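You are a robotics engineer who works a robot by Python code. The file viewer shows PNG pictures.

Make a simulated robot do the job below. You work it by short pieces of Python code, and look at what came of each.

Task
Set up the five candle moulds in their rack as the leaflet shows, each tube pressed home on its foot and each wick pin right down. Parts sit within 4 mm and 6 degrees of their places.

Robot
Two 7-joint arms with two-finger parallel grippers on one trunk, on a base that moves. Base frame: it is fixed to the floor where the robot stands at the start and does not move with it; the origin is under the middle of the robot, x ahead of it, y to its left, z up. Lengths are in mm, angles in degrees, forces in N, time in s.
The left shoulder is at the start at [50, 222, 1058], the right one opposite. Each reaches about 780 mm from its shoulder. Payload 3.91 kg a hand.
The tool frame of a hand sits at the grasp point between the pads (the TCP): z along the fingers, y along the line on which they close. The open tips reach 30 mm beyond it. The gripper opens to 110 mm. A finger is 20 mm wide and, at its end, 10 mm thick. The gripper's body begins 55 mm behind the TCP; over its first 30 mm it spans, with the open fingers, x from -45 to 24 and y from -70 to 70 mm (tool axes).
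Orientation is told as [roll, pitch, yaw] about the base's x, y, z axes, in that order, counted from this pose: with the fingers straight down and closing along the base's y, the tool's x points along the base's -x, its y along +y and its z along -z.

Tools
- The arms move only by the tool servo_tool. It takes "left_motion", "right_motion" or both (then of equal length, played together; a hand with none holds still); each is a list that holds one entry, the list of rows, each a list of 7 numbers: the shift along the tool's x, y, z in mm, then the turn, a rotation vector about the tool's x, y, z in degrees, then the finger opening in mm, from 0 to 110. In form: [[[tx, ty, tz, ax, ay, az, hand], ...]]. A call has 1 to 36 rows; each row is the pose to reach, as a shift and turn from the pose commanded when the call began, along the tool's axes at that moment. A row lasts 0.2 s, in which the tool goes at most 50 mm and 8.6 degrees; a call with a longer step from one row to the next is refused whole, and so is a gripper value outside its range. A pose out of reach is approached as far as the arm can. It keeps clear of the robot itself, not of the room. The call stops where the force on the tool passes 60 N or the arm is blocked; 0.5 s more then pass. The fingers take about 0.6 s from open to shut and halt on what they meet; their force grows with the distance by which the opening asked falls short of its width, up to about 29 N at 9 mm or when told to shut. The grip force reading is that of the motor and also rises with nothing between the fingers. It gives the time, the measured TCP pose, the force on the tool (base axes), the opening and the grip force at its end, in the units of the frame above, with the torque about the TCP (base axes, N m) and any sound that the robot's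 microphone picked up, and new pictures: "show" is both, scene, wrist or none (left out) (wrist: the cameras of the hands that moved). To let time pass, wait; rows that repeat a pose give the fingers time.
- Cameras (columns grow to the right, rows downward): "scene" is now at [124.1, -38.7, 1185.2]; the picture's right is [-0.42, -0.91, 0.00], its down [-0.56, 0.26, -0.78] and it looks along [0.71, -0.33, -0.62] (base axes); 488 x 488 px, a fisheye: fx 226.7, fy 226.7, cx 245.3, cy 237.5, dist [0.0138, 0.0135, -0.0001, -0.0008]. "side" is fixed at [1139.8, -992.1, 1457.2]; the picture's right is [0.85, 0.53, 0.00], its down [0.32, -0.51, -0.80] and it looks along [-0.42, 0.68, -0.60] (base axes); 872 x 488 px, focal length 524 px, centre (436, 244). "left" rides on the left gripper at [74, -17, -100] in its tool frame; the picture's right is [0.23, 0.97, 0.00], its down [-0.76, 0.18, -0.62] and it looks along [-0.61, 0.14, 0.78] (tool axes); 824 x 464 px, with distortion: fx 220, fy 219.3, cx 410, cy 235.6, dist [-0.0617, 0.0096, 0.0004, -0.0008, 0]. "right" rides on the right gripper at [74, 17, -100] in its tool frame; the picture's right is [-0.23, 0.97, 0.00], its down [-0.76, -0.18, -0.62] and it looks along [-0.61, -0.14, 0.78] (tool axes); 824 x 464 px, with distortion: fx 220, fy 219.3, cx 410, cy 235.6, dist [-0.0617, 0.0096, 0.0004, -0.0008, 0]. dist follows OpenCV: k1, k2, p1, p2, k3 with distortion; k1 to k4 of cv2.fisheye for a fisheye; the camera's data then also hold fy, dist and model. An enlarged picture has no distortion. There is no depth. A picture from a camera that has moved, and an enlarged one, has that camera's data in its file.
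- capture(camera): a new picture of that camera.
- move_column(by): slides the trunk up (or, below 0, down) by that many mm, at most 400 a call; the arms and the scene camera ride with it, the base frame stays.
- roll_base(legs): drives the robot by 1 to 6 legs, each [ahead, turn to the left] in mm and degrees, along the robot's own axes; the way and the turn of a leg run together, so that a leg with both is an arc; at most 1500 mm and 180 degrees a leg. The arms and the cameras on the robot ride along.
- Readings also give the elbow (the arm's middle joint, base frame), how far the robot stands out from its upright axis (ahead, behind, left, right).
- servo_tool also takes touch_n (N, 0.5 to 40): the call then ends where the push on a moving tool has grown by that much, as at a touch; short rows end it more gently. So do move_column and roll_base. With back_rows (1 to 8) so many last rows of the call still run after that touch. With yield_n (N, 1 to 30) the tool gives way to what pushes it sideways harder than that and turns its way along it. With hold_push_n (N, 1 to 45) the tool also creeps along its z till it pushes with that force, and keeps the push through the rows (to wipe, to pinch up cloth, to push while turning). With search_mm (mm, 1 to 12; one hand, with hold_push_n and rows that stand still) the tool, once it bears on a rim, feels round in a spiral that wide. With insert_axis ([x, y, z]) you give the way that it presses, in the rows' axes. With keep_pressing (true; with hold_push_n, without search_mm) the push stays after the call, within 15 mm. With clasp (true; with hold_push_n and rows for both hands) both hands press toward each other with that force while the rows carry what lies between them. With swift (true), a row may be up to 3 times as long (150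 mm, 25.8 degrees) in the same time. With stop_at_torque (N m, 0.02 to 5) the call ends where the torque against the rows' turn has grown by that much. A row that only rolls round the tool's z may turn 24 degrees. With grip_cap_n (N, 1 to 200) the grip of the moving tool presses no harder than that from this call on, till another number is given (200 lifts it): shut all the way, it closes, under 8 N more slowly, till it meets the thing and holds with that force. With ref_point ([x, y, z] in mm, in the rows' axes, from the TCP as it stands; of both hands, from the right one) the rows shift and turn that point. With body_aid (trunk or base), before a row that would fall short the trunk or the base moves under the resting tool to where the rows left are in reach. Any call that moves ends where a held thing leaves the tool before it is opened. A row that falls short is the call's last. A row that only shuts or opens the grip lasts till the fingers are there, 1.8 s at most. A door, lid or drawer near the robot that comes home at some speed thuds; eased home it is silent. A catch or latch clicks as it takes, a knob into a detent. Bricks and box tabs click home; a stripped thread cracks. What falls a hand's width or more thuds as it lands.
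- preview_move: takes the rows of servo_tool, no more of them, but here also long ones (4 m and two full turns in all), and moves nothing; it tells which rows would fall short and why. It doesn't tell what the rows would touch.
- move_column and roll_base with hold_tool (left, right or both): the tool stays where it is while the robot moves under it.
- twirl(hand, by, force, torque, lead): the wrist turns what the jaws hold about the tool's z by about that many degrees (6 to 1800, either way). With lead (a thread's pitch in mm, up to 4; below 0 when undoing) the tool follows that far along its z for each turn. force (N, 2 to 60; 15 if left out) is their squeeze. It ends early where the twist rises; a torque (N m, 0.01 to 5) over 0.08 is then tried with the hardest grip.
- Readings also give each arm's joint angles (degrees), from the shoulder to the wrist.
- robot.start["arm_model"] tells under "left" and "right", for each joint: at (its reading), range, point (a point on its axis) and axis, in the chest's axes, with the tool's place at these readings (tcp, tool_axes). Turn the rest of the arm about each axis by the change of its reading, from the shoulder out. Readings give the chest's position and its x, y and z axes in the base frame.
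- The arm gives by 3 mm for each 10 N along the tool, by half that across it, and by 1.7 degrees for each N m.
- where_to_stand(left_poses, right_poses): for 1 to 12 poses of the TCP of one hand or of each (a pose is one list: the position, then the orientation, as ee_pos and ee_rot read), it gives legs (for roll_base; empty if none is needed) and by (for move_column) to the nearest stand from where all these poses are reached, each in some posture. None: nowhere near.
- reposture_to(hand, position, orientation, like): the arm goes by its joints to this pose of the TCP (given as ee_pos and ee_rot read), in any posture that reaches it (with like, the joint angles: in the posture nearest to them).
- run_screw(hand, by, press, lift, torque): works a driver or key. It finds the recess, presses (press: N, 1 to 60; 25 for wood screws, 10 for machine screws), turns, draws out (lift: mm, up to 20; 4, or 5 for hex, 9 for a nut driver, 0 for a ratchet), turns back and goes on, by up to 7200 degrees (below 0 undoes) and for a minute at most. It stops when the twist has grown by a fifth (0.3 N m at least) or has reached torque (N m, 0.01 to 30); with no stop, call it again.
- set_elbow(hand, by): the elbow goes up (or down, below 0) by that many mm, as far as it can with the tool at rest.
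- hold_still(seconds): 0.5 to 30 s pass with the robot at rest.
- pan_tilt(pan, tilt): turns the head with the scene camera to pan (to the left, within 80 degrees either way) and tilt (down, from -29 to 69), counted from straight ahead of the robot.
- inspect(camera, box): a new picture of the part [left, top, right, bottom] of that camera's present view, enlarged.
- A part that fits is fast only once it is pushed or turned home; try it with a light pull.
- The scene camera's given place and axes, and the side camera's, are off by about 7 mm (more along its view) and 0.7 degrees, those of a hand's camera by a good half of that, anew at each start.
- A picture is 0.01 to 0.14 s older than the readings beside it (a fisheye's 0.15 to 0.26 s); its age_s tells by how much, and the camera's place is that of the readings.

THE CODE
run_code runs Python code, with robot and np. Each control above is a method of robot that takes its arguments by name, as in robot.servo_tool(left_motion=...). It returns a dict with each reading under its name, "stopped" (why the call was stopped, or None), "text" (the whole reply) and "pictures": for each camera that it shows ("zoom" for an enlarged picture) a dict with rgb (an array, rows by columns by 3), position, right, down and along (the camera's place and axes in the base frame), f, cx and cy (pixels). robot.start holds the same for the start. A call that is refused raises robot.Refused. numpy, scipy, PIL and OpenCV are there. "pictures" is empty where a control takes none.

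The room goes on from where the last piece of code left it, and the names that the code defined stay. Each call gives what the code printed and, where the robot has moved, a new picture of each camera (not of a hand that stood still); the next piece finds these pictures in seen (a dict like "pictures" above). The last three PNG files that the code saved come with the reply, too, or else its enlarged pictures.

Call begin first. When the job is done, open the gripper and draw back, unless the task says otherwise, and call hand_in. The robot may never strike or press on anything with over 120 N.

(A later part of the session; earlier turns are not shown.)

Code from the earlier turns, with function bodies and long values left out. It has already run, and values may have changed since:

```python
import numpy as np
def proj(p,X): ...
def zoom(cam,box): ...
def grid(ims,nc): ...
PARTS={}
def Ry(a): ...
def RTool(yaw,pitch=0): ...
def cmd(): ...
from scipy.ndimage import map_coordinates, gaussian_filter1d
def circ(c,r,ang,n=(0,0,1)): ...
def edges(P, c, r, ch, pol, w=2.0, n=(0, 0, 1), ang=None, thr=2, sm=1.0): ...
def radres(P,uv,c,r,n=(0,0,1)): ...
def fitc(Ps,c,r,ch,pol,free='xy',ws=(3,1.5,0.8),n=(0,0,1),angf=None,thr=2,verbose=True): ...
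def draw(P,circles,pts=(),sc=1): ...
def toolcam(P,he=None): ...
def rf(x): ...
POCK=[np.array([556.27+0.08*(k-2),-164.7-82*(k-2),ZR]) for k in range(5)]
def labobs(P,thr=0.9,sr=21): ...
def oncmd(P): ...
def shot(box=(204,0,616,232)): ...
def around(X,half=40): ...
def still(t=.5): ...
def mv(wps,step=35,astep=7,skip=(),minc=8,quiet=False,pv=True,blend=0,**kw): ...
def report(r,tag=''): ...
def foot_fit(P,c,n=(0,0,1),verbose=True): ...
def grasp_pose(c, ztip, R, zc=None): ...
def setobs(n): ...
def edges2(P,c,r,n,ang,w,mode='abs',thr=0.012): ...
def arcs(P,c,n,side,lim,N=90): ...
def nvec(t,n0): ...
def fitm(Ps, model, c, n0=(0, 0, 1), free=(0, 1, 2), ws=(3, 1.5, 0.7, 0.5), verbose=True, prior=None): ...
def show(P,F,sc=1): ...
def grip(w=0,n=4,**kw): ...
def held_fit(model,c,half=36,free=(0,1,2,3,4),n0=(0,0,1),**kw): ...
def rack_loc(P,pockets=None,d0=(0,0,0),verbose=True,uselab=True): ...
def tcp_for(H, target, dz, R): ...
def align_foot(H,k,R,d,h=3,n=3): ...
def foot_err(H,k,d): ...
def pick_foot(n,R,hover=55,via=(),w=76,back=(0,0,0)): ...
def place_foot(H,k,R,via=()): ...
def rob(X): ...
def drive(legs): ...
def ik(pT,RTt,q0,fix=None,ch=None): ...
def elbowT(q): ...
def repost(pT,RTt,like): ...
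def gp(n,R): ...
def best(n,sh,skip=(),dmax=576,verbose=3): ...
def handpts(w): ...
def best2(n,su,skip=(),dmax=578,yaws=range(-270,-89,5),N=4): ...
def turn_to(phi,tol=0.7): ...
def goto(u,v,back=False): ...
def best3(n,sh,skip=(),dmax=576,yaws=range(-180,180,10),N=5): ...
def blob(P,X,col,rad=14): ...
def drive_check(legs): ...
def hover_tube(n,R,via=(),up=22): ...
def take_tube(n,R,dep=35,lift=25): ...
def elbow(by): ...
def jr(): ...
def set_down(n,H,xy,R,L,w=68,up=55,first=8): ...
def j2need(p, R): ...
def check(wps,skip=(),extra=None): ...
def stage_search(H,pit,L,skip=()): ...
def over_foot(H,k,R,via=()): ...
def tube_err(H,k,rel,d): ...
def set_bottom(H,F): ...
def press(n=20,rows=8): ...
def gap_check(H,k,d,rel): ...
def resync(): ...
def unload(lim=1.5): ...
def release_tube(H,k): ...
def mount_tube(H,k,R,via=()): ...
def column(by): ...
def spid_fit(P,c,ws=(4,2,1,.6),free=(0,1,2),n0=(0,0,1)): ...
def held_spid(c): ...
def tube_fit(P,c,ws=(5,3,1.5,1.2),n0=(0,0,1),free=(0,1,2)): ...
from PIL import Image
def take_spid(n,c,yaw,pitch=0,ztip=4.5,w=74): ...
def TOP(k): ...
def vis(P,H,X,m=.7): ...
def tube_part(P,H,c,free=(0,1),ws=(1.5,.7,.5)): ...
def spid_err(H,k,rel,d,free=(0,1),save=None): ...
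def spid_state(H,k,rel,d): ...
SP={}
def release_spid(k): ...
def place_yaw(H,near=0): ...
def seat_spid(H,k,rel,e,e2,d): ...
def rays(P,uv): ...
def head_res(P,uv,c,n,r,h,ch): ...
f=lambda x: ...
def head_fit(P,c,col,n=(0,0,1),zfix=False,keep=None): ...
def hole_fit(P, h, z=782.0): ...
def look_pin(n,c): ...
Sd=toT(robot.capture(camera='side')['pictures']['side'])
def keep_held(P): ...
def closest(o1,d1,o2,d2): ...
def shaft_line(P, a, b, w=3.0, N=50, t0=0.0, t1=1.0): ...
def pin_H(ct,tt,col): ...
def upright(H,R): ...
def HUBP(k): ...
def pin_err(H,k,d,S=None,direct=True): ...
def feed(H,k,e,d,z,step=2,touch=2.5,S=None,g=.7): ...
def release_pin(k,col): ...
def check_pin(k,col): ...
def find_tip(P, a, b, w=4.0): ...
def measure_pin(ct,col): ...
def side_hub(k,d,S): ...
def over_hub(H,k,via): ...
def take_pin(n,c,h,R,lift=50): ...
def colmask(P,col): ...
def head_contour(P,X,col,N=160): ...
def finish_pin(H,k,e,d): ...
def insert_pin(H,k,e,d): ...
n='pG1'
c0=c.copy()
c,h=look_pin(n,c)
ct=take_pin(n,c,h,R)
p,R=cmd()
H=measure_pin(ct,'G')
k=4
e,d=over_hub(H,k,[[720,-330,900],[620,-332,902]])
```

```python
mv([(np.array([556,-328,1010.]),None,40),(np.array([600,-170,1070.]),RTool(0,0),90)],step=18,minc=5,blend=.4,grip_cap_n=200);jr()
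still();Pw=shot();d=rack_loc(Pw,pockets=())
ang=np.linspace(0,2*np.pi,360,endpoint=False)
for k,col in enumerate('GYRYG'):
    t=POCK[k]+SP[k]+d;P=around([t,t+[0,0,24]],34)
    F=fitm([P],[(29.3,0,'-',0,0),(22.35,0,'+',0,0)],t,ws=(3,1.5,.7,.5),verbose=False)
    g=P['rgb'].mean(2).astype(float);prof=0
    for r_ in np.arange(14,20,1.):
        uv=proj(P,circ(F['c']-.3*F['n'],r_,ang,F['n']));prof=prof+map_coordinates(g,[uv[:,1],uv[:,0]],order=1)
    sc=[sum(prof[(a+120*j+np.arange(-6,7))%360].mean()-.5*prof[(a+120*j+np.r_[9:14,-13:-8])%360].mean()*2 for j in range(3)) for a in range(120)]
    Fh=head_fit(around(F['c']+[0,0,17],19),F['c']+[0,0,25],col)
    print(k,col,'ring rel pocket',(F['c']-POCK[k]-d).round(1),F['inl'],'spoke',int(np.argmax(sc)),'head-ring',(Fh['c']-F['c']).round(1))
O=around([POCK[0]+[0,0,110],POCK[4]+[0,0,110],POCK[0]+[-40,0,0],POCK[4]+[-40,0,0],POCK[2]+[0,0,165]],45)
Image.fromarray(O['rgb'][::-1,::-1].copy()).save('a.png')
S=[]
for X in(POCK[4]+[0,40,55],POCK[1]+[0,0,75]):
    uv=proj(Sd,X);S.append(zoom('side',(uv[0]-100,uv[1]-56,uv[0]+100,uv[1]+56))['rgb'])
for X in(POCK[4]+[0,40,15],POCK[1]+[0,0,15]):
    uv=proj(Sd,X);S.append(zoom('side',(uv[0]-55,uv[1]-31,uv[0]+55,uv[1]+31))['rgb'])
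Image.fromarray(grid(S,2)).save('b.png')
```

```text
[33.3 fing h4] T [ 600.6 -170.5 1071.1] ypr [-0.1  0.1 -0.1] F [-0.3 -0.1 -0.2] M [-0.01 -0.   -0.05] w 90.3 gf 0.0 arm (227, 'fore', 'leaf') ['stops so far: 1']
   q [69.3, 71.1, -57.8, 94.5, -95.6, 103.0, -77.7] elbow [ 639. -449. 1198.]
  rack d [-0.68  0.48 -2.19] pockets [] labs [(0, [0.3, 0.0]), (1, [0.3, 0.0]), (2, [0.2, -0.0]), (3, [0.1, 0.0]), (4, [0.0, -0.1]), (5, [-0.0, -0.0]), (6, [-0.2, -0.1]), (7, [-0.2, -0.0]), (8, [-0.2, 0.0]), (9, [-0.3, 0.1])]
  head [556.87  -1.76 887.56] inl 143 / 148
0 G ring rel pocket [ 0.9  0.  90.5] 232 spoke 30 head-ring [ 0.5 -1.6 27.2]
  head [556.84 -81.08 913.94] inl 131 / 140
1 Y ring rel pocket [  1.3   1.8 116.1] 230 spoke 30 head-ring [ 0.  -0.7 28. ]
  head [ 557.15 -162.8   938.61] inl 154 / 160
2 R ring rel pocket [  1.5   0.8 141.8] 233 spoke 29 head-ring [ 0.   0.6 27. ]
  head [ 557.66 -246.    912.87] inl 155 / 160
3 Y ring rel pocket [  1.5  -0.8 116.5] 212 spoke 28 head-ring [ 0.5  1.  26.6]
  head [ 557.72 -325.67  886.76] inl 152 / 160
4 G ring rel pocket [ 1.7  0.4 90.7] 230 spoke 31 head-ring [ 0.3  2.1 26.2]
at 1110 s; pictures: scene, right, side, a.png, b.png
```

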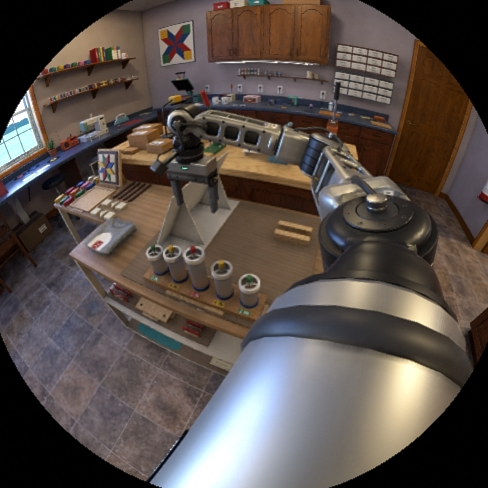

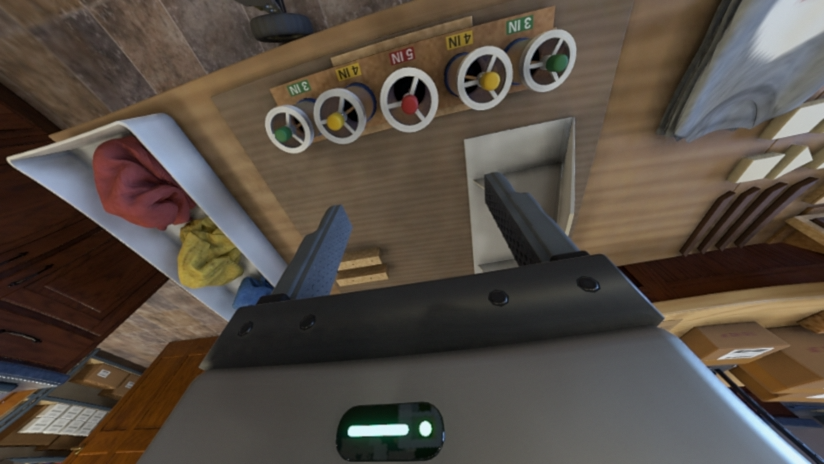

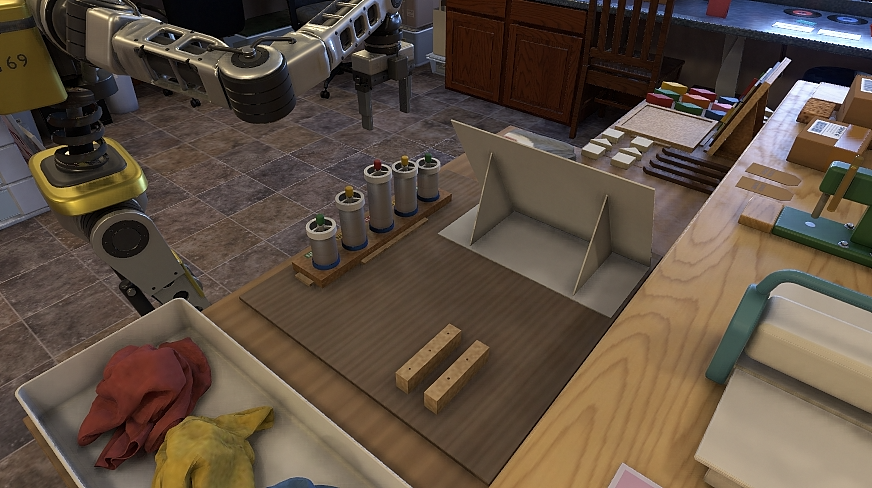

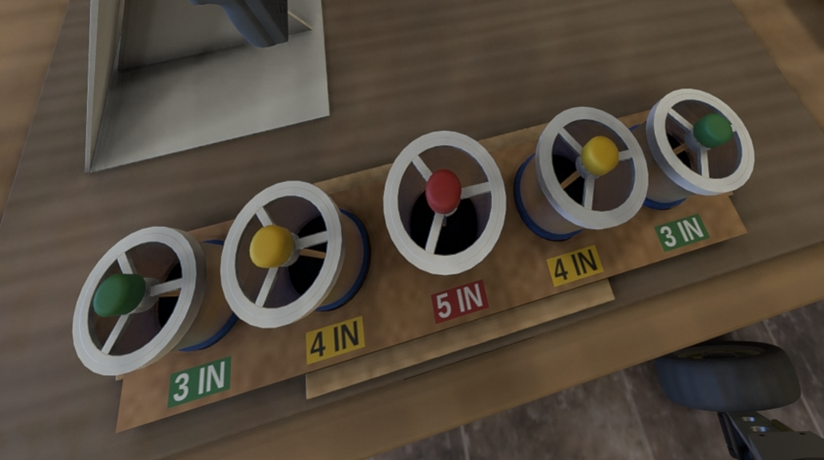

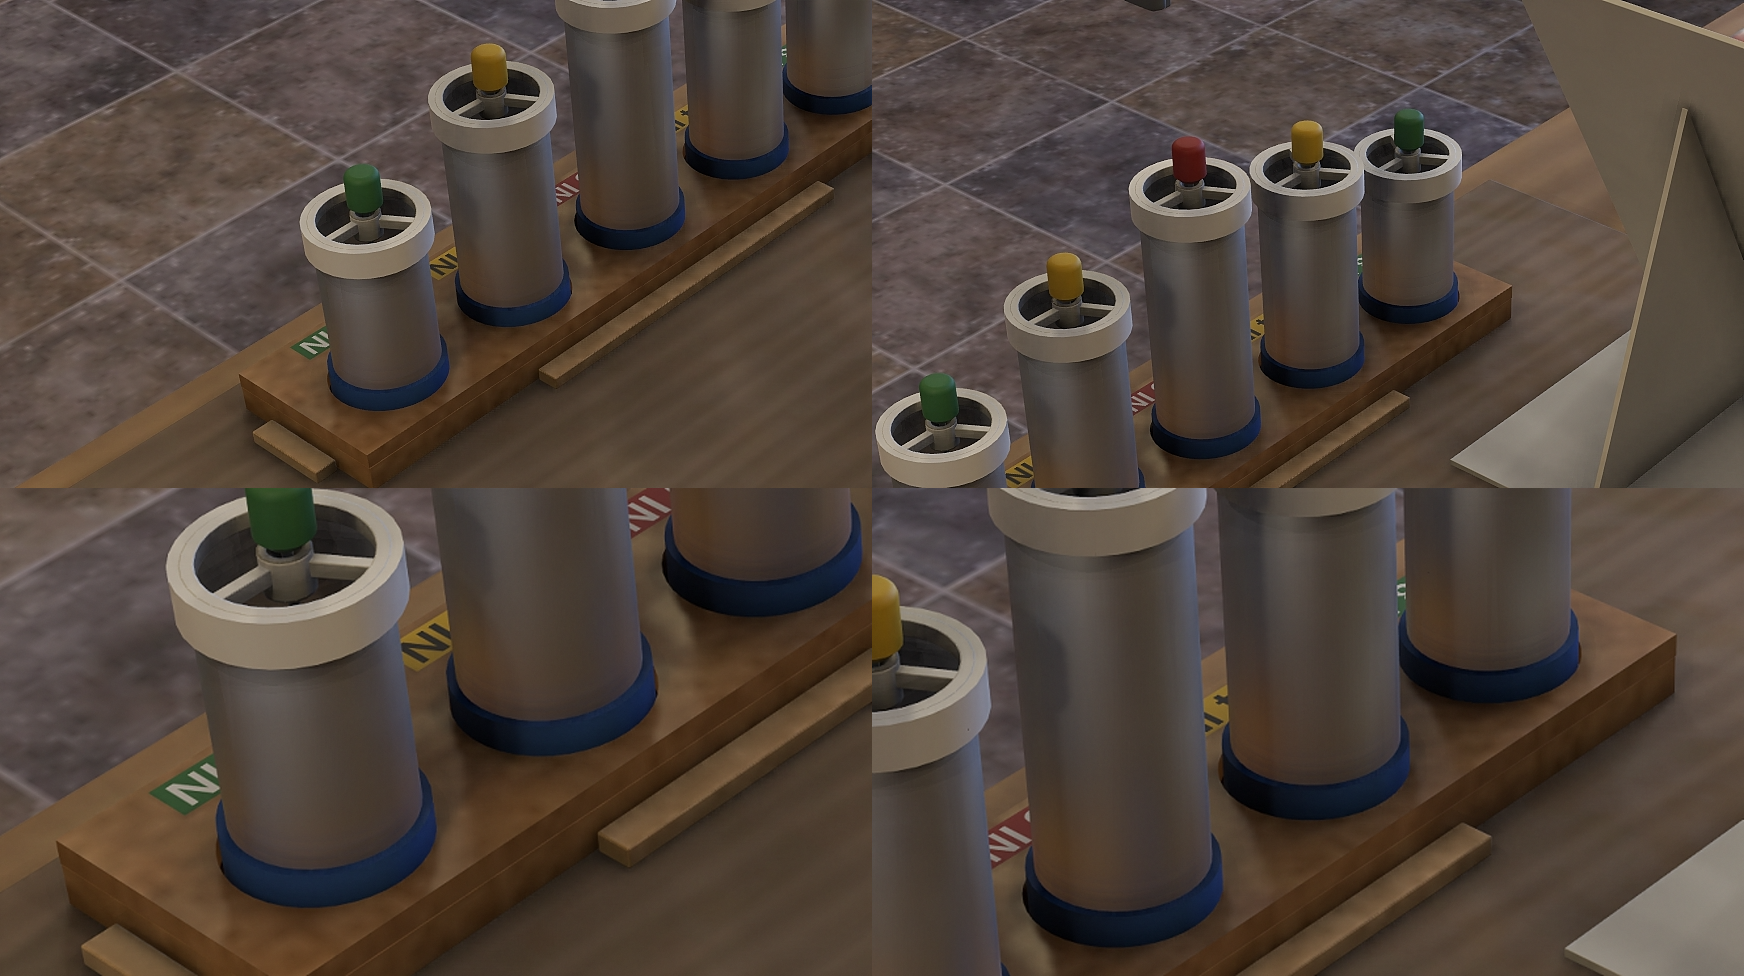

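```python
mv([(np.array([400,-190,1085.]),RTool(0,0),100)],step=20,minc=40,blend=.4);jr()
r=still(2);print(r['text'][-200:]);print(r['right_width'],r['left_width'])
uv=proj(Sd,POCK[2]+[0,0,70]);Image.fromarray(zoom('side',(uv[0]-140,uv[1]-70,uv[0]+140,uv[1]+87))['rgb']).save('a.png')
```

```text
[92.9 fing leaf] T [ 398.8 -189.4 1083.6] ypr [-0.2 -0.1  0.1] F [-0.4  0.2  1.1] M [ 0.01 -0.01  0.01] w 100.5 gf 0.1 arm (247, 'upper', 'h3') ['stops so far: 1']
   q [78.9, 55.7, -67.8, 119.3, -89.2, 104.4, -36.1] elbow [ 613. -372. 1203.]
ands out: [444.0, 293.0, 545.0, 525.0]
chest position: [54.3, -543.0, 1229.3]
chest axes: [[0.2807, 0.9598, 0.0], [-0.9598, 0.2807, 0.0], [0.0, 0.0, 1.0]]
head pan, tilt: [-59.9, 42.1]
stops so far: 1
100.5 110.1
at 1115 s; pictures: scene, right, side, a.png
```

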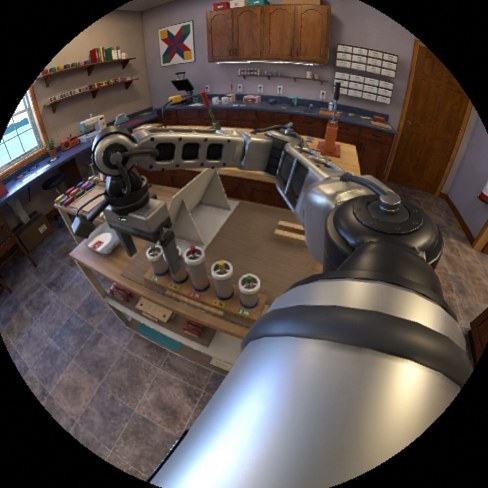

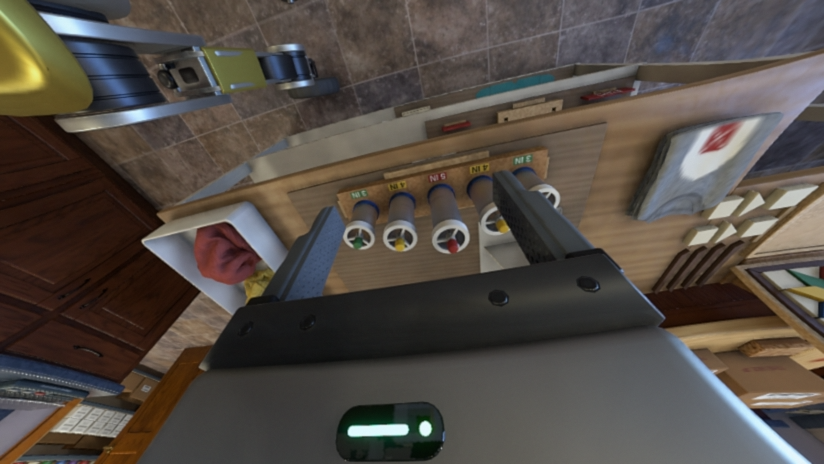

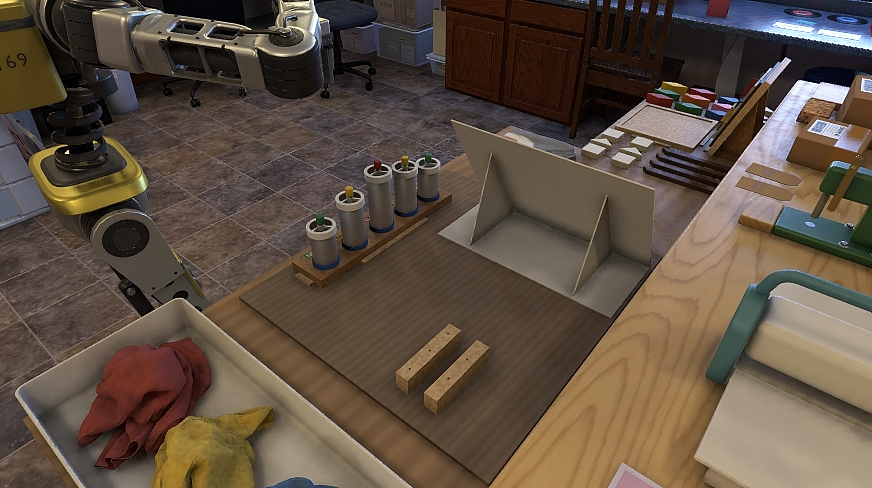

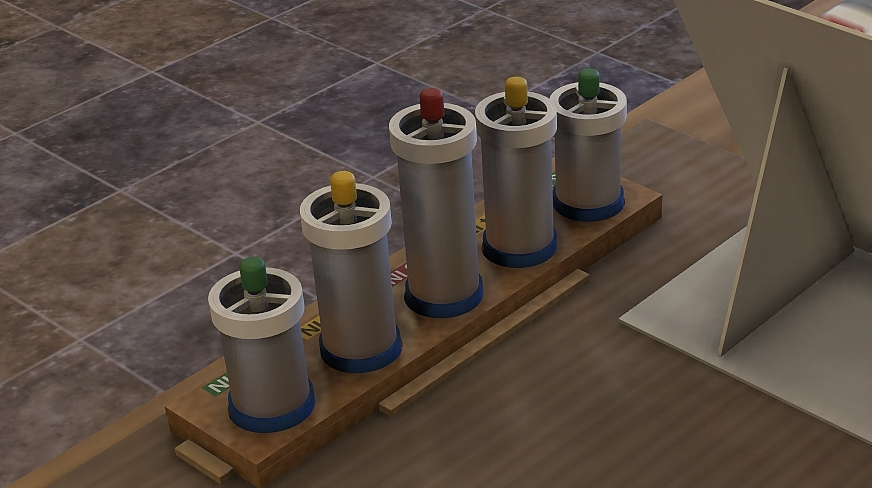

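Request:
hand_in()

```text
Handed in.
```

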